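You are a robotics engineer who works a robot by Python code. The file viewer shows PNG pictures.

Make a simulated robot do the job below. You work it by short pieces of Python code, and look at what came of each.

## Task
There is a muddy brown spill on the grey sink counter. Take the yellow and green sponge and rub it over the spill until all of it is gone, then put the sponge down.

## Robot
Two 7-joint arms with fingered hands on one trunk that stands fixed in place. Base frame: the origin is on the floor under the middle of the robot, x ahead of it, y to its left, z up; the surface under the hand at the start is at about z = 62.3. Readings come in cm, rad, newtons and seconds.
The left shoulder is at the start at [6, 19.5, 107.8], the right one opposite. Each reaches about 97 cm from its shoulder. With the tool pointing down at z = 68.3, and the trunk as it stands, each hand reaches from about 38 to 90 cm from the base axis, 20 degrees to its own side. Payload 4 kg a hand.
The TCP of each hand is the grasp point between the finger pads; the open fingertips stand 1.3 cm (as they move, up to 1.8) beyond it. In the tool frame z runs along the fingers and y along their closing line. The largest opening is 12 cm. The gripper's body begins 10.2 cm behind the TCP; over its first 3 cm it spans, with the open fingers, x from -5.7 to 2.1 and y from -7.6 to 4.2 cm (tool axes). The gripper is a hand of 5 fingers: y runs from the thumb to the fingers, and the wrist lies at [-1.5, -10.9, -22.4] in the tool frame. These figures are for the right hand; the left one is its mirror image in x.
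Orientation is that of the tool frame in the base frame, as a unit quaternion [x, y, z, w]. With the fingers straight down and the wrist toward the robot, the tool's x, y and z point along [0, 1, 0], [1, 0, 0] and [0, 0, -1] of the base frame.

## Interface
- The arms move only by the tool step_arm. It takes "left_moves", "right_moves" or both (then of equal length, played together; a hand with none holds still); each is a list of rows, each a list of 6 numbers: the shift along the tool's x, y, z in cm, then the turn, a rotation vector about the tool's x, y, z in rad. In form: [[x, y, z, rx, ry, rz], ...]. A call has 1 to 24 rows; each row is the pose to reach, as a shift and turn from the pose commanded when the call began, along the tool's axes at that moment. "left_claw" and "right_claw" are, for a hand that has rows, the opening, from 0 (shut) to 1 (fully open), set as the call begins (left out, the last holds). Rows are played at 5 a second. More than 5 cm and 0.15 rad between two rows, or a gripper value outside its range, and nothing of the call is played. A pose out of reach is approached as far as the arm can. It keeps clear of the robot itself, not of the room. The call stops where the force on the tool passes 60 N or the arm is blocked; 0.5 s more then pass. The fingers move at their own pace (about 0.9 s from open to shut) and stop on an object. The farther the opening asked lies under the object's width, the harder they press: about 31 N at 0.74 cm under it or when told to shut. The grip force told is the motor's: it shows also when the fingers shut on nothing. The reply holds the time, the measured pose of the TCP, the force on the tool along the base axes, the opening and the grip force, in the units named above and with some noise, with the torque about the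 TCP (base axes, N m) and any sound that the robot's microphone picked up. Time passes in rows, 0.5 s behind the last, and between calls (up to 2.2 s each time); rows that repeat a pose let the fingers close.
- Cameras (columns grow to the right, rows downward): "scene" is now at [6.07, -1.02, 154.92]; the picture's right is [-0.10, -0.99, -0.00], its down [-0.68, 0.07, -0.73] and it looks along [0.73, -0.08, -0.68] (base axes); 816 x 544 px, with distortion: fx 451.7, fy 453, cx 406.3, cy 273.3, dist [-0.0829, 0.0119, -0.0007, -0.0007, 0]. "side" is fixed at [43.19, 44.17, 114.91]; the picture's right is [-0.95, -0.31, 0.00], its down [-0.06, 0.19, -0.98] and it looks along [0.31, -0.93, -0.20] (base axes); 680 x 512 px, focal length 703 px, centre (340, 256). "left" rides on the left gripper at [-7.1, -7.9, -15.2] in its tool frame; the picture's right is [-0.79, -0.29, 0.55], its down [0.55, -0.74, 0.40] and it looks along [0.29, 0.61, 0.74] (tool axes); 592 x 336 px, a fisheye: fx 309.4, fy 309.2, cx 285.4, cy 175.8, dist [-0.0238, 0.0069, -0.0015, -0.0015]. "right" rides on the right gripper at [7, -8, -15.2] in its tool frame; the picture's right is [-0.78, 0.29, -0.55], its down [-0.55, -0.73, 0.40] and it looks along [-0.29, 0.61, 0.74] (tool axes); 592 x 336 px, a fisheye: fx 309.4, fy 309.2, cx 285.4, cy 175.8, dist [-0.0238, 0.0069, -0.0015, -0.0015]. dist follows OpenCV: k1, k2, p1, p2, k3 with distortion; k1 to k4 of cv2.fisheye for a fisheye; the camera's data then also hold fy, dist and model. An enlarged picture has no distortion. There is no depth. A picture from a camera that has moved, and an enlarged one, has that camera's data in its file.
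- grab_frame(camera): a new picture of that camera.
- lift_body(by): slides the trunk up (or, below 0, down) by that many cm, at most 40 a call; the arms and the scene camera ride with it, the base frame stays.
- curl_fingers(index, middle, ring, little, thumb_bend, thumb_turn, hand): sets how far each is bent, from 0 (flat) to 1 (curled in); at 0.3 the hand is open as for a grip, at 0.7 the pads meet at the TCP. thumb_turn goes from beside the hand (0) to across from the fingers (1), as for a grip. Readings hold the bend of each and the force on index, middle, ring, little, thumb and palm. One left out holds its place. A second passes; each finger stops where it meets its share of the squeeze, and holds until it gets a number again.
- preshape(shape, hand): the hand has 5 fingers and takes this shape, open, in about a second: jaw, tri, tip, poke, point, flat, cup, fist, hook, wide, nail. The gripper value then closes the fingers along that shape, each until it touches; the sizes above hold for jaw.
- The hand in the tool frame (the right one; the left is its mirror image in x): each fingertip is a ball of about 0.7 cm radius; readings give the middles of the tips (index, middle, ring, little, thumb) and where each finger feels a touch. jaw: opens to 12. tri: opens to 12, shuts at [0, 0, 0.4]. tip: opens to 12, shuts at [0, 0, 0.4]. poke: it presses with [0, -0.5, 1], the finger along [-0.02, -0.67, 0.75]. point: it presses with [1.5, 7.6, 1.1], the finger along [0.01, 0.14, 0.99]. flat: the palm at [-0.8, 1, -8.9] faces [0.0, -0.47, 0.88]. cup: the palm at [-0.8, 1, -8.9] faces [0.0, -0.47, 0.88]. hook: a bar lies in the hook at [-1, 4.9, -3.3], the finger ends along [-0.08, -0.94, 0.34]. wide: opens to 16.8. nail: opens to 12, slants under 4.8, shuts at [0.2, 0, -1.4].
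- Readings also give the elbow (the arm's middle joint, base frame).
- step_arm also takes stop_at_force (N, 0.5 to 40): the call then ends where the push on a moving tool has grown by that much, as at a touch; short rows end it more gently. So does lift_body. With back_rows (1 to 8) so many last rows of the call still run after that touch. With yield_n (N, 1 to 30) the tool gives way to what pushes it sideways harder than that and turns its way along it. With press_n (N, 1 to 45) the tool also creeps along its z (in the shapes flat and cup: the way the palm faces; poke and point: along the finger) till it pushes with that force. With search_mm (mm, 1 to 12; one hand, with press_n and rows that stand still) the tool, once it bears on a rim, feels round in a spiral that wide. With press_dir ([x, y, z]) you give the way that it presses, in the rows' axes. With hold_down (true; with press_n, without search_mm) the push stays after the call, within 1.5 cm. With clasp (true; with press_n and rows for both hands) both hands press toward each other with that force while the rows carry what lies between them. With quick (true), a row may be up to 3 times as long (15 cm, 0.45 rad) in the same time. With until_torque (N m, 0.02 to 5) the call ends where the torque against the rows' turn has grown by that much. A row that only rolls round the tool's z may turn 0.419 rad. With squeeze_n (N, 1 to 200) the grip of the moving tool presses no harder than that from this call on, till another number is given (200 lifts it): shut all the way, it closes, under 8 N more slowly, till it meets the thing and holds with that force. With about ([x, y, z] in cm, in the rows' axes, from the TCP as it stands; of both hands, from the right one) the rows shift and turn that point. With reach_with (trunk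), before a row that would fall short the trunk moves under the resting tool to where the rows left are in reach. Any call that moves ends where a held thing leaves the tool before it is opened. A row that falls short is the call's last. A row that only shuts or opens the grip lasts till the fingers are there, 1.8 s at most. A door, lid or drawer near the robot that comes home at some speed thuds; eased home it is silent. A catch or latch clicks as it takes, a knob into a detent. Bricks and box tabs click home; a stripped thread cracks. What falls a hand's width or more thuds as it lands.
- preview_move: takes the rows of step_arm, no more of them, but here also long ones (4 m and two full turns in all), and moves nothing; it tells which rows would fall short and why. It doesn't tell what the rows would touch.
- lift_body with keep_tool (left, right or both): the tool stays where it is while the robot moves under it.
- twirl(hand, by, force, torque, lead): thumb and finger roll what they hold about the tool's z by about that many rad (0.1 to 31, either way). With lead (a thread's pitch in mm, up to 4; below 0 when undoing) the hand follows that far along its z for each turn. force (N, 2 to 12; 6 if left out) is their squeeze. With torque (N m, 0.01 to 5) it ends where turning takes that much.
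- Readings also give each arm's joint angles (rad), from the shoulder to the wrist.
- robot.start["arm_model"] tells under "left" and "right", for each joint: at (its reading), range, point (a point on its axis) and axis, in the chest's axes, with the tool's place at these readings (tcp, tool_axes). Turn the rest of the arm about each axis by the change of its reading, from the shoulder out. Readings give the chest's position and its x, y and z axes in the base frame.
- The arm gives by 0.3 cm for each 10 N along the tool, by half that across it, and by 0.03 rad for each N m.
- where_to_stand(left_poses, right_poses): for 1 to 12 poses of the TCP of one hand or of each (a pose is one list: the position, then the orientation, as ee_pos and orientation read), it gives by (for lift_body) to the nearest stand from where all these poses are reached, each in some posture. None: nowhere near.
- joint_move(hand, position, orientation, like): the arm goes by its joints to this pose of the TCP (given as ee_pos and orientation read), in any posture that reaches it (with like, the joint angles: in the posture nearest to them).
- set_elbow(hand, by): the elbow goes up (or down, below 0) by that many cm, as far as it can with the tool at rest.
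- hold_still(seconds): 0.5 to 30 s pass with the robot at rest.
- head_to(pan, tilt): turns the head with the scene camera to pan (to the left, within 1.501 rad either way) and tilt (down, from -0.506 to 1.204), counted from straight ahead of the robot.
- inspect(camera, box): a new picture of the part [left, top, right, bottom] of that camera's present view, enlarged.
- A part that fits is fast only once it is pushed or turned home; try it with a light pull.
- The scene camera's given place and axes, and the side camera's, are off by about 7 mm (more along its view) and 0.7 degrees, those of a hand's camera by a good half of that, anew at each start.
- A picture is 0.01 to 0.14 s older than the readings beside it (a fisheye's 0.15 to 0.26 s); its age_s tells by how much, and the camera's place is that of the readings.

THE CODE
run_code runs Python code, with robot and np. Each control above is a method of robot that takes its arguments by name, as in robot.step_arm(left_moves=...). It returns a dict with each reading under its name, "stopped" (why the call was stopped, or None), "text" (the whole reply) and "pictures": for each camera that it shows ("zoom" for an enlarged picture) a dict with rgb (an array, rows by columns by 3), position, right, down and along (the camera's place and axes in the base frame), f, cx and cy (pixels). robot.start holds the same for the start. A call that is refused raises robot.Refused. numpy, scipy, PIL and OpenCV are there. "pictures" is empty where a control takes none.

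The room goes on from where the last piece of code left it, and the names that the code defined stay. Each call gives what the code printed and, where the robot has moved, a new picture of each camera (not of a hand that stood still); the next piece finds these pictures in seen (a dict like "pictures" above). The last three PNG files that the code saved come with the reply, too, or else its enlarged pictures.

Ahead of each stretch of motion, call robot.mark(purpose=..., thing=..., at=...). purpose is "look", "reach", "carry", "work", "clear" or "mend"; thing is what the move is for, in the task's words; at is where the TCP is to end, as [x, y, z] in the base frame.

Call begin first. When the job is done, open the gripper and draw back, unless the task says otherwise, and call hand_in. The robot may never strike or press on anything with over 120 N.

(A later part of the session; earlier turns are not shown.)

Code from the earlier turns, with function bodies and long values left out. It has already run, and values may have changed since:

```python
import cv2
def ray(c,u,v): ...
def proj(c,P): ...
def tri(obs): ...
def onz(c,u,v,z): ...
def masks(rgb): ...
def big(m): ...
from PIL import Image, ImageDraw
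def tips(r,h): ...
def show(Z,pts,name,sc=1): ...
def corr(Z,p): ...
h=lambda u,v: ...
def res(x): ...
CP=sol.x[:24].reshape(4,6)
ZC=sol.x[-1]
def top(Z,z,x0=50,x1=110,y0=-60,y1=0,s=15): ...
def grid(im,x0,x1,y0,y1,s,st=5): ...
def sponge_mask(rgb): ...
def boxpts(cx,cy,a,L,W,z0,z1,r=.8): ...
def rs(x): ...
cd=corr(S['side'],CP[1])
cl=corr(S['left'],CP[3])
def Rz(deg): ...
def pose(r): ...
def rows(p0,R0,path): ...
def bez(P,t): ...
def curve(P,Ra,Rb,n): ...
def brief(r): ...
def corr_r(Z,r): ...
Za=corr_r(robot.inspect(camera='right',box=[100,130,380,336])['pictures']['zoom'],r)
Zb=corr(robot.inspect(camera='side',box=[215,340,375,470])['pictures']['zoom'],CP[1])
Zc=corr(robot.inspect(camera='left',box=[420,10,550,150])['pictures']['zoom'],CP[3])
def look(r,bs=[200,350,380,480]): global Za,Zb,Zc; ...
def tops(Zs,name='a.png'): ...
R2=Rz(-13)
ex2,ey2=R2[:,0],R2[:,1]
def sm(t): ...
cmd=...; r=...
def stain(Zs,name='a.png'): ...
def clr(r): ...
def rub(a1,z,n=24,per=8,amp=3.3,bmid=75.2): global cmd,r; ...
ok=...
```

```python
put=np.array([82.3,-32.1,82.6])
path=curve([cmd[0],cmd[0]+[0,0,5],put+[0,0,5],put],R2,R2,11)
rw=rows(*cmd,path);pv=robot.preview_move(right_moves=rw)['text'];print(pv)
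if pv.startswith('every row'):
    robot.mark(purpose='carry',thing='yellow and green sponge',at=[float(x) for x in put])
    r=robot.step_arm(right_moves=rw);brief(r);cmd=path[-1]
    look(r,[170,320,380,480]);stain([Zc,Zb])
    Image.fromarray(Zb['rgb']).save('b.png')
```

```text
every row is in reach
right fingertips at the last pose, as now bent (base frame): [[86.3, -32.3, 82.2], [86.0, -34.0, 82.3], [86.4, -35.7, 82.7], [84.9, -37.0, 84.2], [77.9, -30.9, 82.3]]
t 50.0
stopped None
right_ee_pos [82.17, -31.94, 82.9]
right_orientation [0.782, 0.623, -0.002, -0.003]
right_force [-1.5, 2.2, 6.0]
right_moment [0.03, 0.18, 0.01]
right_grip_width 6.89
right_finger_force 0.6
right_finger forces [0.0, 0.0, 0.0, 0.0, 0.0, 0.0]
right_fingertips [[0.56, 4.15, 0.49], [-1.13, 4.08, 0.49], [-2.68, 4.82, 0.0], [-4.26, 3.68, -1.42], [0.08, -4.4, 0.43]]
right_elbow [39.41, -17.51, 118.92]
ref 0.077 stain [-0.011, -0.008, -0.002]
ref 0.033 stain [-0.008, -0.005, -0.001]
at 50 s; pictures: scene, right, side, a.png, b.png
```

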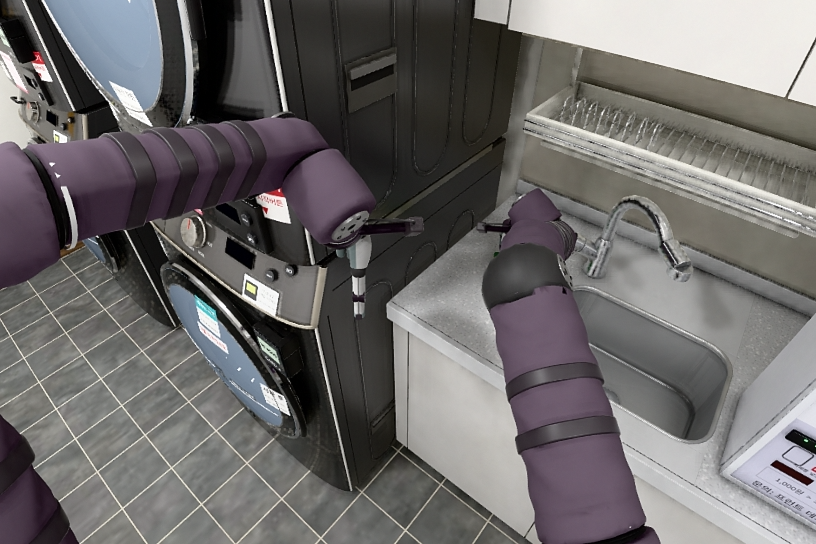

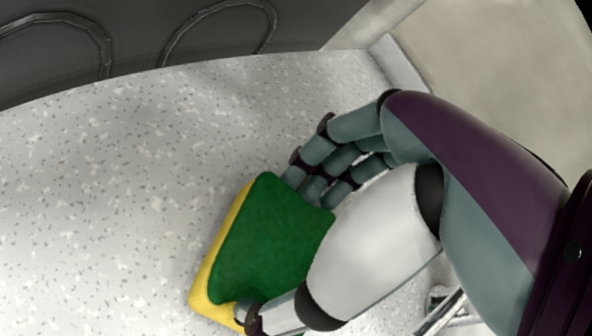

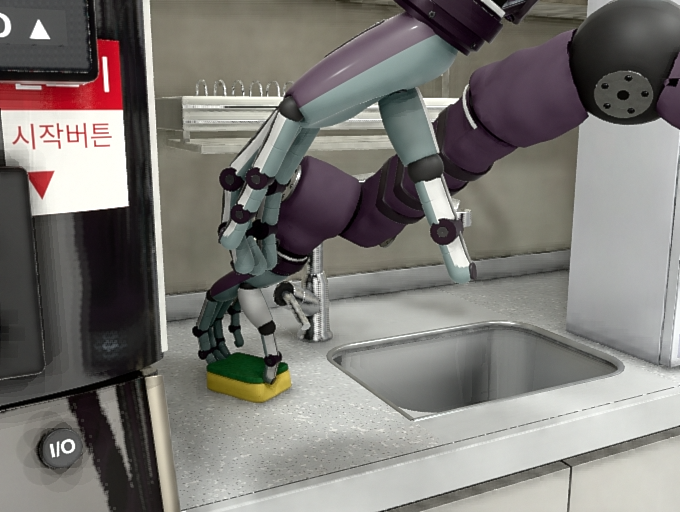

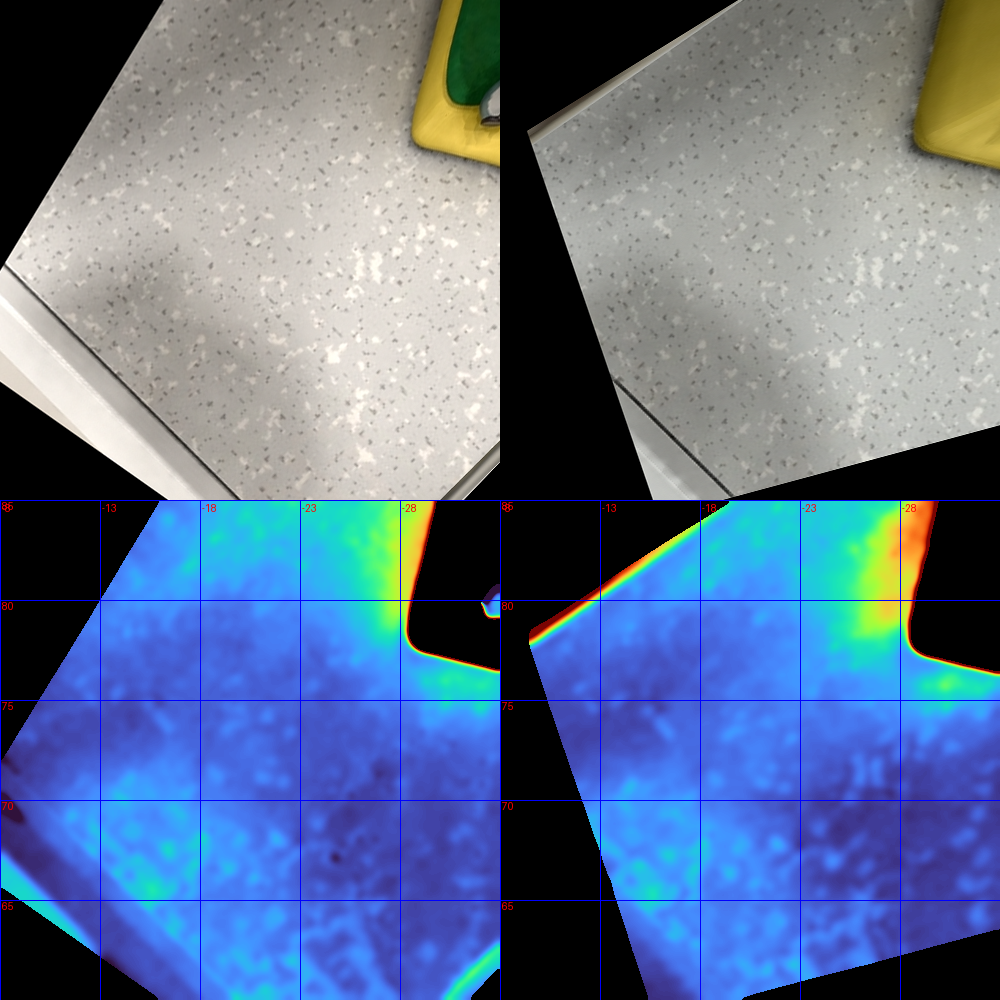

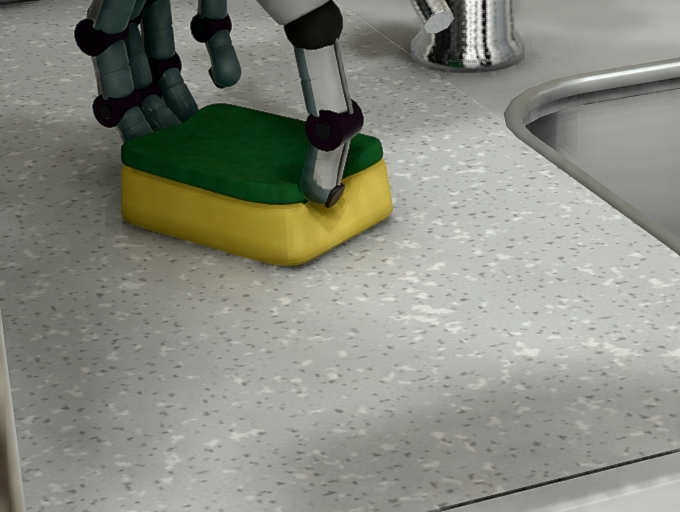

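```python
end=np.array([63.,-35.,97.])
path=curve([cmd[0],cmd[0]+[0,0,10],cmd[0]+[-3,0.5,12],end],R2,R2,13)
rw=rows(*cmd,path);pv=robot.preview_move(right_moves=rw)['text'];print(pv)
robot.mark(purpose='clear',thing='yellow and green sponge',at=[float(x) for x in end])
r=robot.step_arm(right_moves=[[0]*6],right_claw=1.0);brief(r)
if r['right_grip_width']>11.3 and pv.startswith('every row'):
    r=robot.step_arm(right_moves=rw);brief(r);cmd=path[-1];print(clr(r))
F1=corr(robot.inspect(camera='side',box=[170,270,400,500])['pictures']['zoom'],CP[1])
F2=corr(robot.inspect(camera='left',box=[400,0,560,160])['pictures']['zoom'],CP[3])
F3=corr(robot.inspect(camera='scene',box=[400,210,580,345])['pictures']['zoom'],CP[0])
```

```text
every row is in reach
right fingertips at the last pose, as now bent (base frame): [[67.1, -35.2, 96.6], [66.7, -36.9, 96.6], [67.1, -38.6, 97.1], [65.6, -39.9, 98.6], [58.7, -33.9, 96.7]]
t 55.6
stopped None
right_ee_pos [82.22, -31.94, 82.88]
right_orientation [0.782, 0.623, -0.002, -0.003]
right_force [-1.0, -0.4, 0.8]
right_moment [-0.04, 0.06, 0.0]
right_grip_width 11.3
right_finger_force 0.1
right_finger forces [0.0, 0.0, 0.0, 0.0, 0.0, 0.0]
right_fingertips [[0.55, 6.66, 0.48], [-1.05, 6.71, 0.57], [-2.71, 6.69, -0.04], [-4.29, 6.91, -1.82], [-0.01, -6.71, 0.07]]
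right_elbow [39.41, -17.51, 118.92]
at 56 s; pictures: scene, right, side, 064_zoom.png, 065_zoom.png, 066_zoom.png
```

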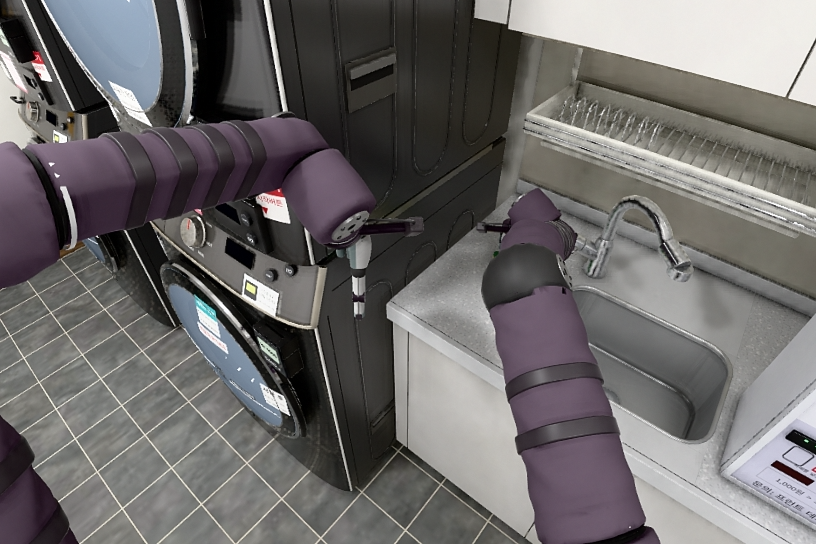

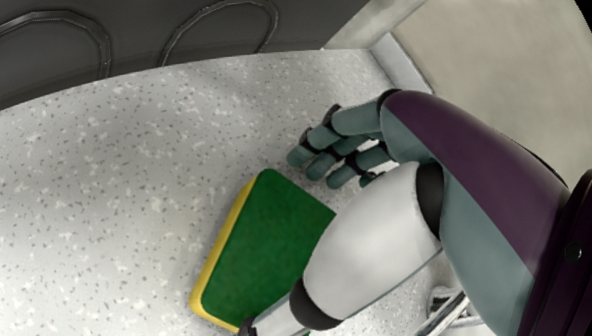

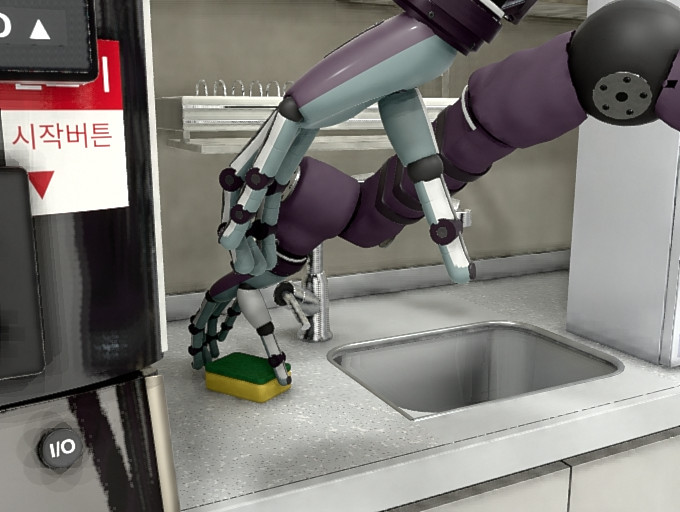

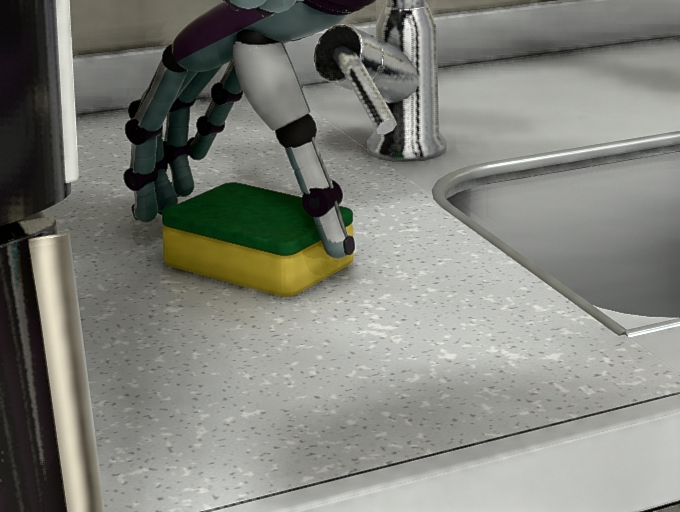

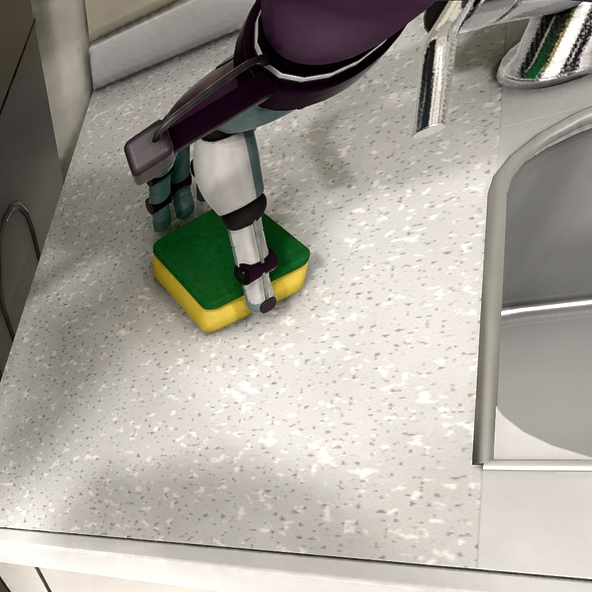

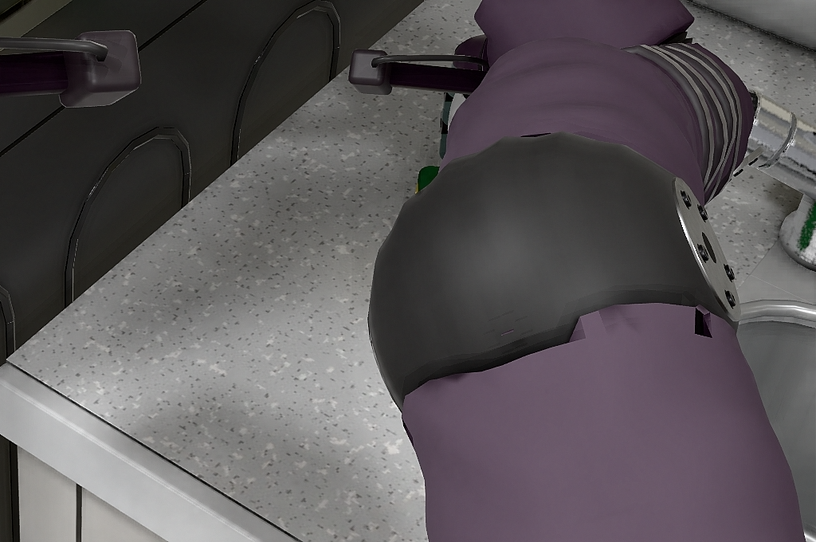

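```python
robot.mark(purpose='clear',thing='yellow and green sponge',at=[float(x) for x in end])
r=robot.step_arm(right_moves=rw);brief(r);cmd=path[-1];print(clr(r))
F1=corr(robot.inspect(camera='side',box=[170,270,400,500])['pictures']['zoom'],CP[1])
F2=corr(robot.inspect(camera='left',box=[400,0,560,160])['pictures']['zoom'],CP[3])
F3=corr_r(robot.inspect(camera='right',box=[40,20,300,230])['pictures']['zoom'],r)
stain([F1,F2,F3]);Image.fromarray(F1['rgb']).save('b.png');Image.fromarray(F2['rgb']).save('c.png')
```

```text
t 58.8
stopped None
right_ee_pos [62.89, -34.67, 97.17]
right_orientation [0.782, 0.624, 0.002, 0.0]
right_force [-0.7, 0.5, 0.4]
right_moment [-0.01, 0.0, 0.02]
right_grip_width 11.3
right_finger_force 0.1
right_finger forces [0.1, 0.1, 0.1, 0.1, 0.0, 0.1]
right_fingertips [[0.55, 6.66, 0.48], [-1.05, 6.71, 0.57], [-2.71, 6.69, -0.04], [-4.29, 6.91, -1.82], [-0.01, -6.71, 0.07]]
right_elbow [22.91, -20.25, 138.51]
25.168115799880812
ref 0.035 stain [-0.009, -0.006, -0.001]
ref 0.077 stain [-0.014, -0.012, -0.007]
ref 0.038 stain [-0.014, -0.012, -0.007]
at 59 s; pictures: scene, right, side, a.png, b.png, c.png
```

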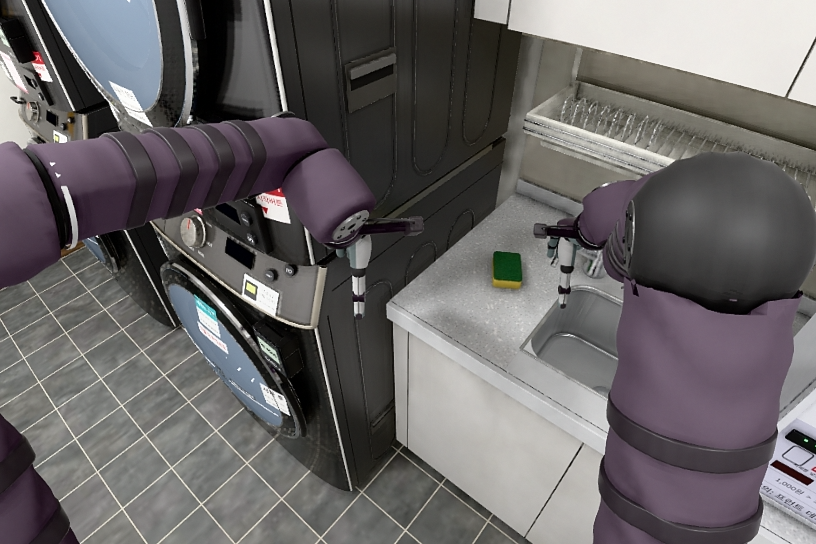

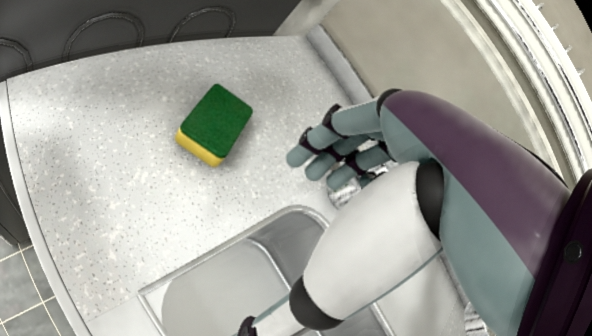

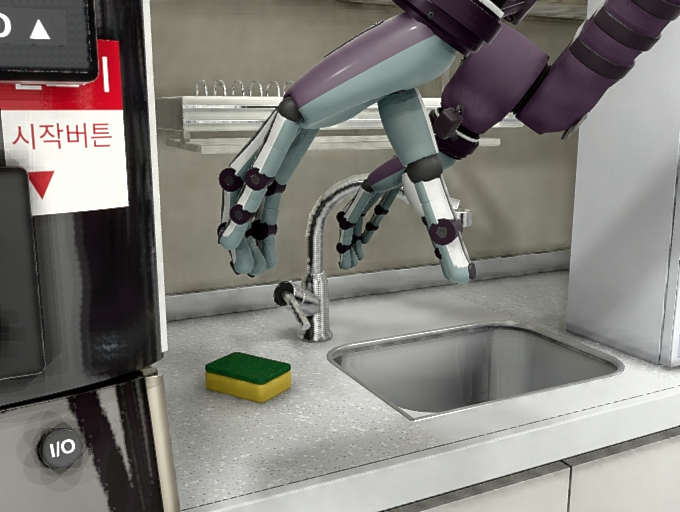

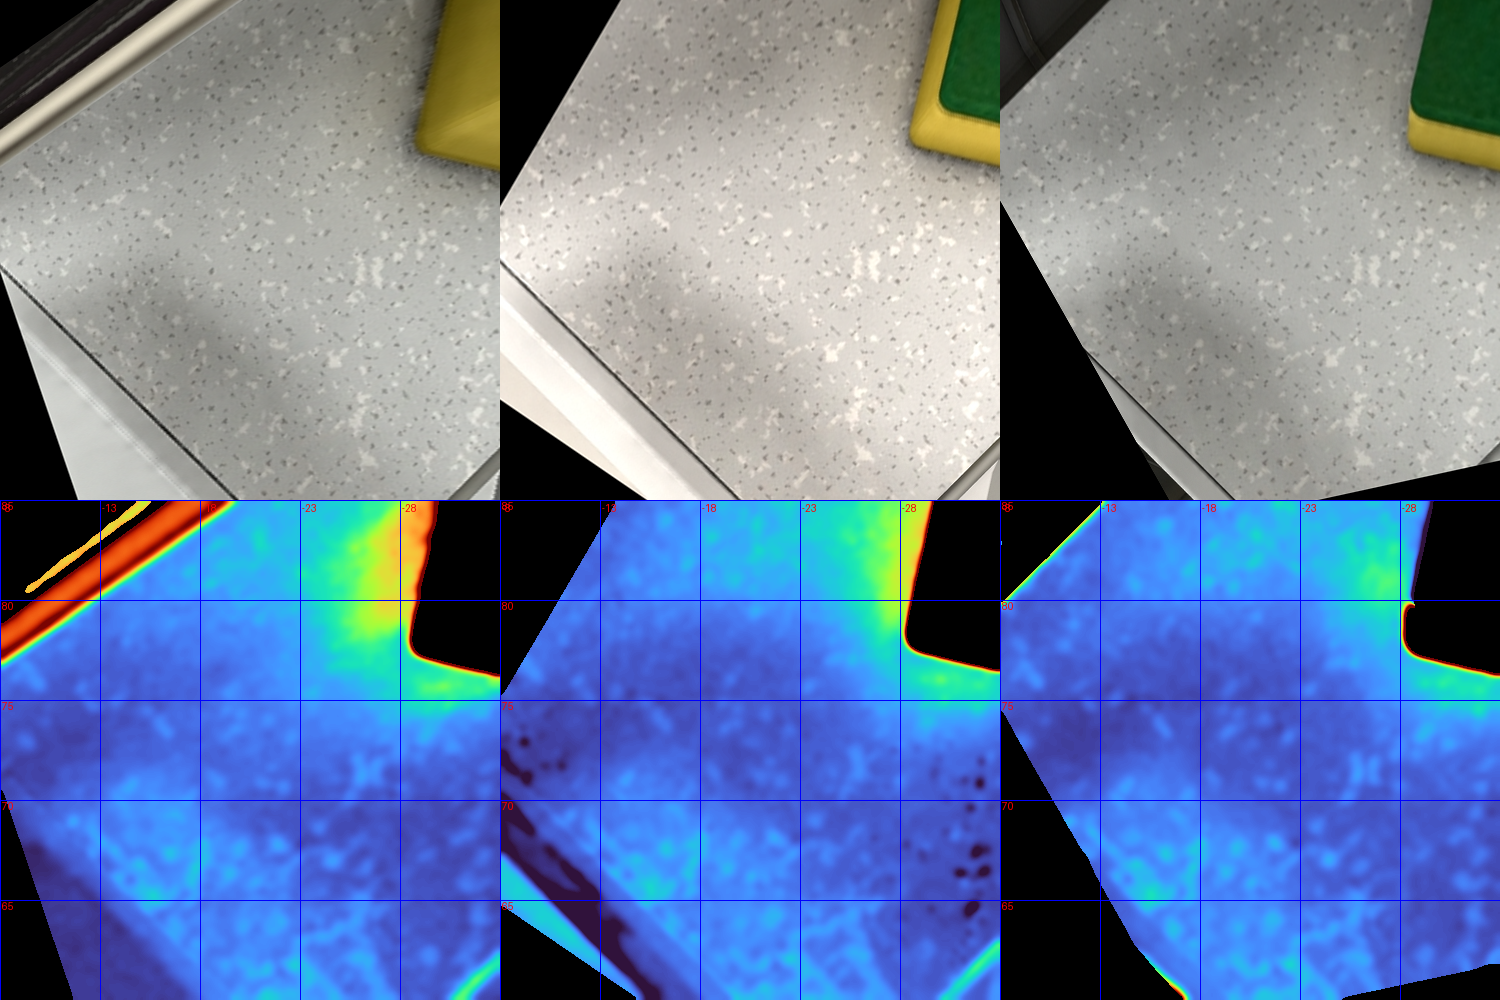

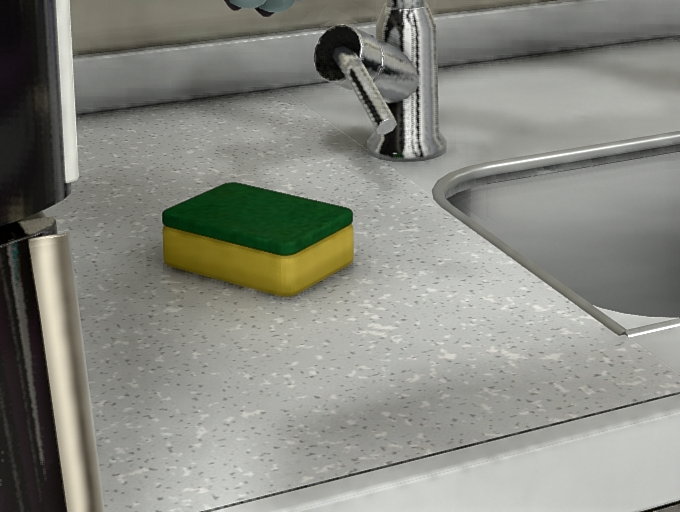

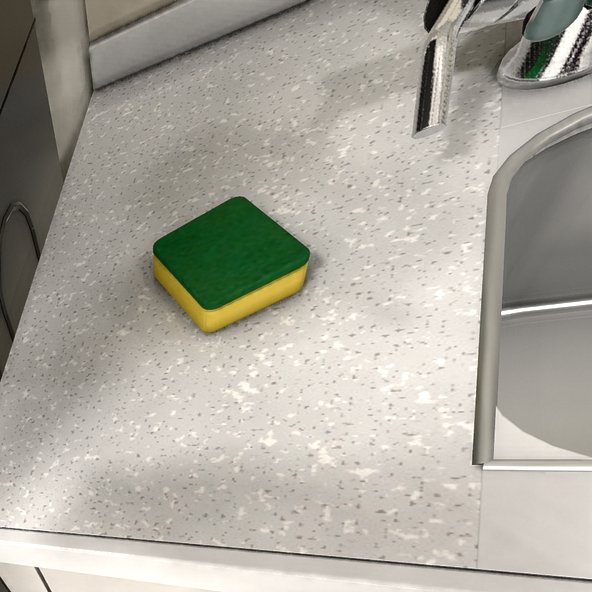

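```python
N1=corr(robot.grab_frame(camera='left')['pictures']['left'],CP[3]);N2=corr(robot.grab_frame(camera='side')['pictures']['side'],CP[1])
out=[]
for A,Bn in ((cl,N1),(cd,N2)):
    a=top(A,ZC,45,90,-45,0,11)[0];b=top(Bn,ZC,45,90,-45,0,11)[0]
    fa=cv2.GaussianBlur(a.astype(np.float32),(0,0),4).mean(2)+1;fb=cv2.GaussianBlur(b.astype(np.float32),(0,0),4).mean(2)+1
    c=cv2.applyColorMap((np.clip((fb/fa-.75)/.5,0,1)*255).astype(np.uint8),cv2.COLORMAP_TURBO)[...,::-1].copy()
    out.append(np.hstack([a,b,np.array(grid(c,45,90,-45,0,11))]))
Image.fromarray(np.vstack(out)).save('a.png')
```

```text
at 61 s; pictures: a.png
```

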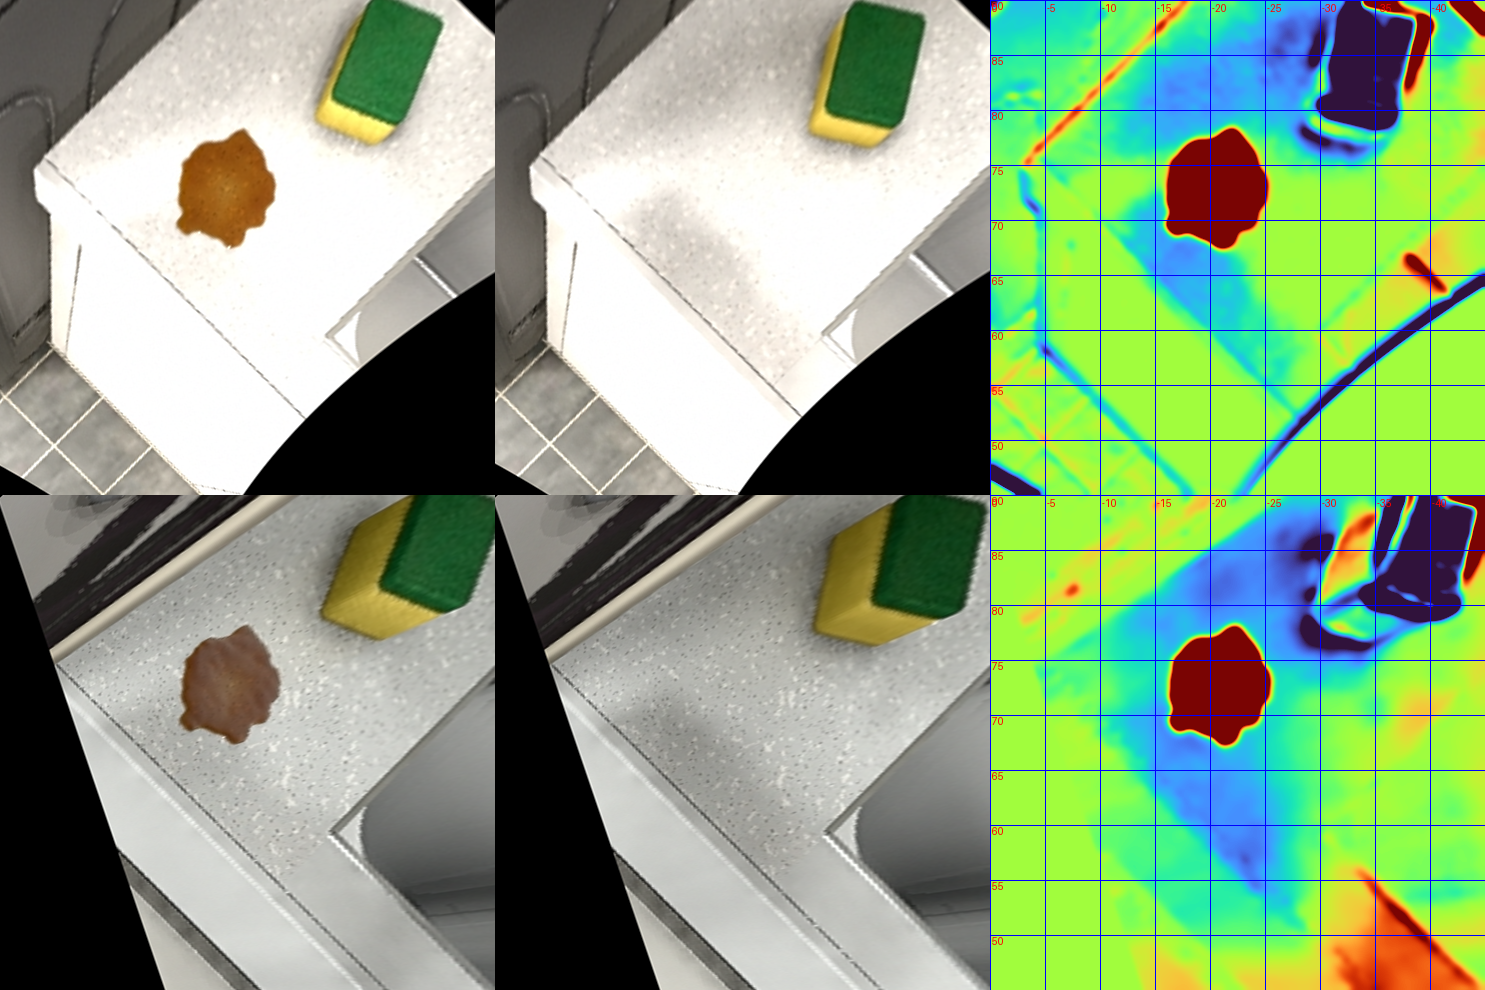

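Request:
hand_in()

```text
Handed in.
```

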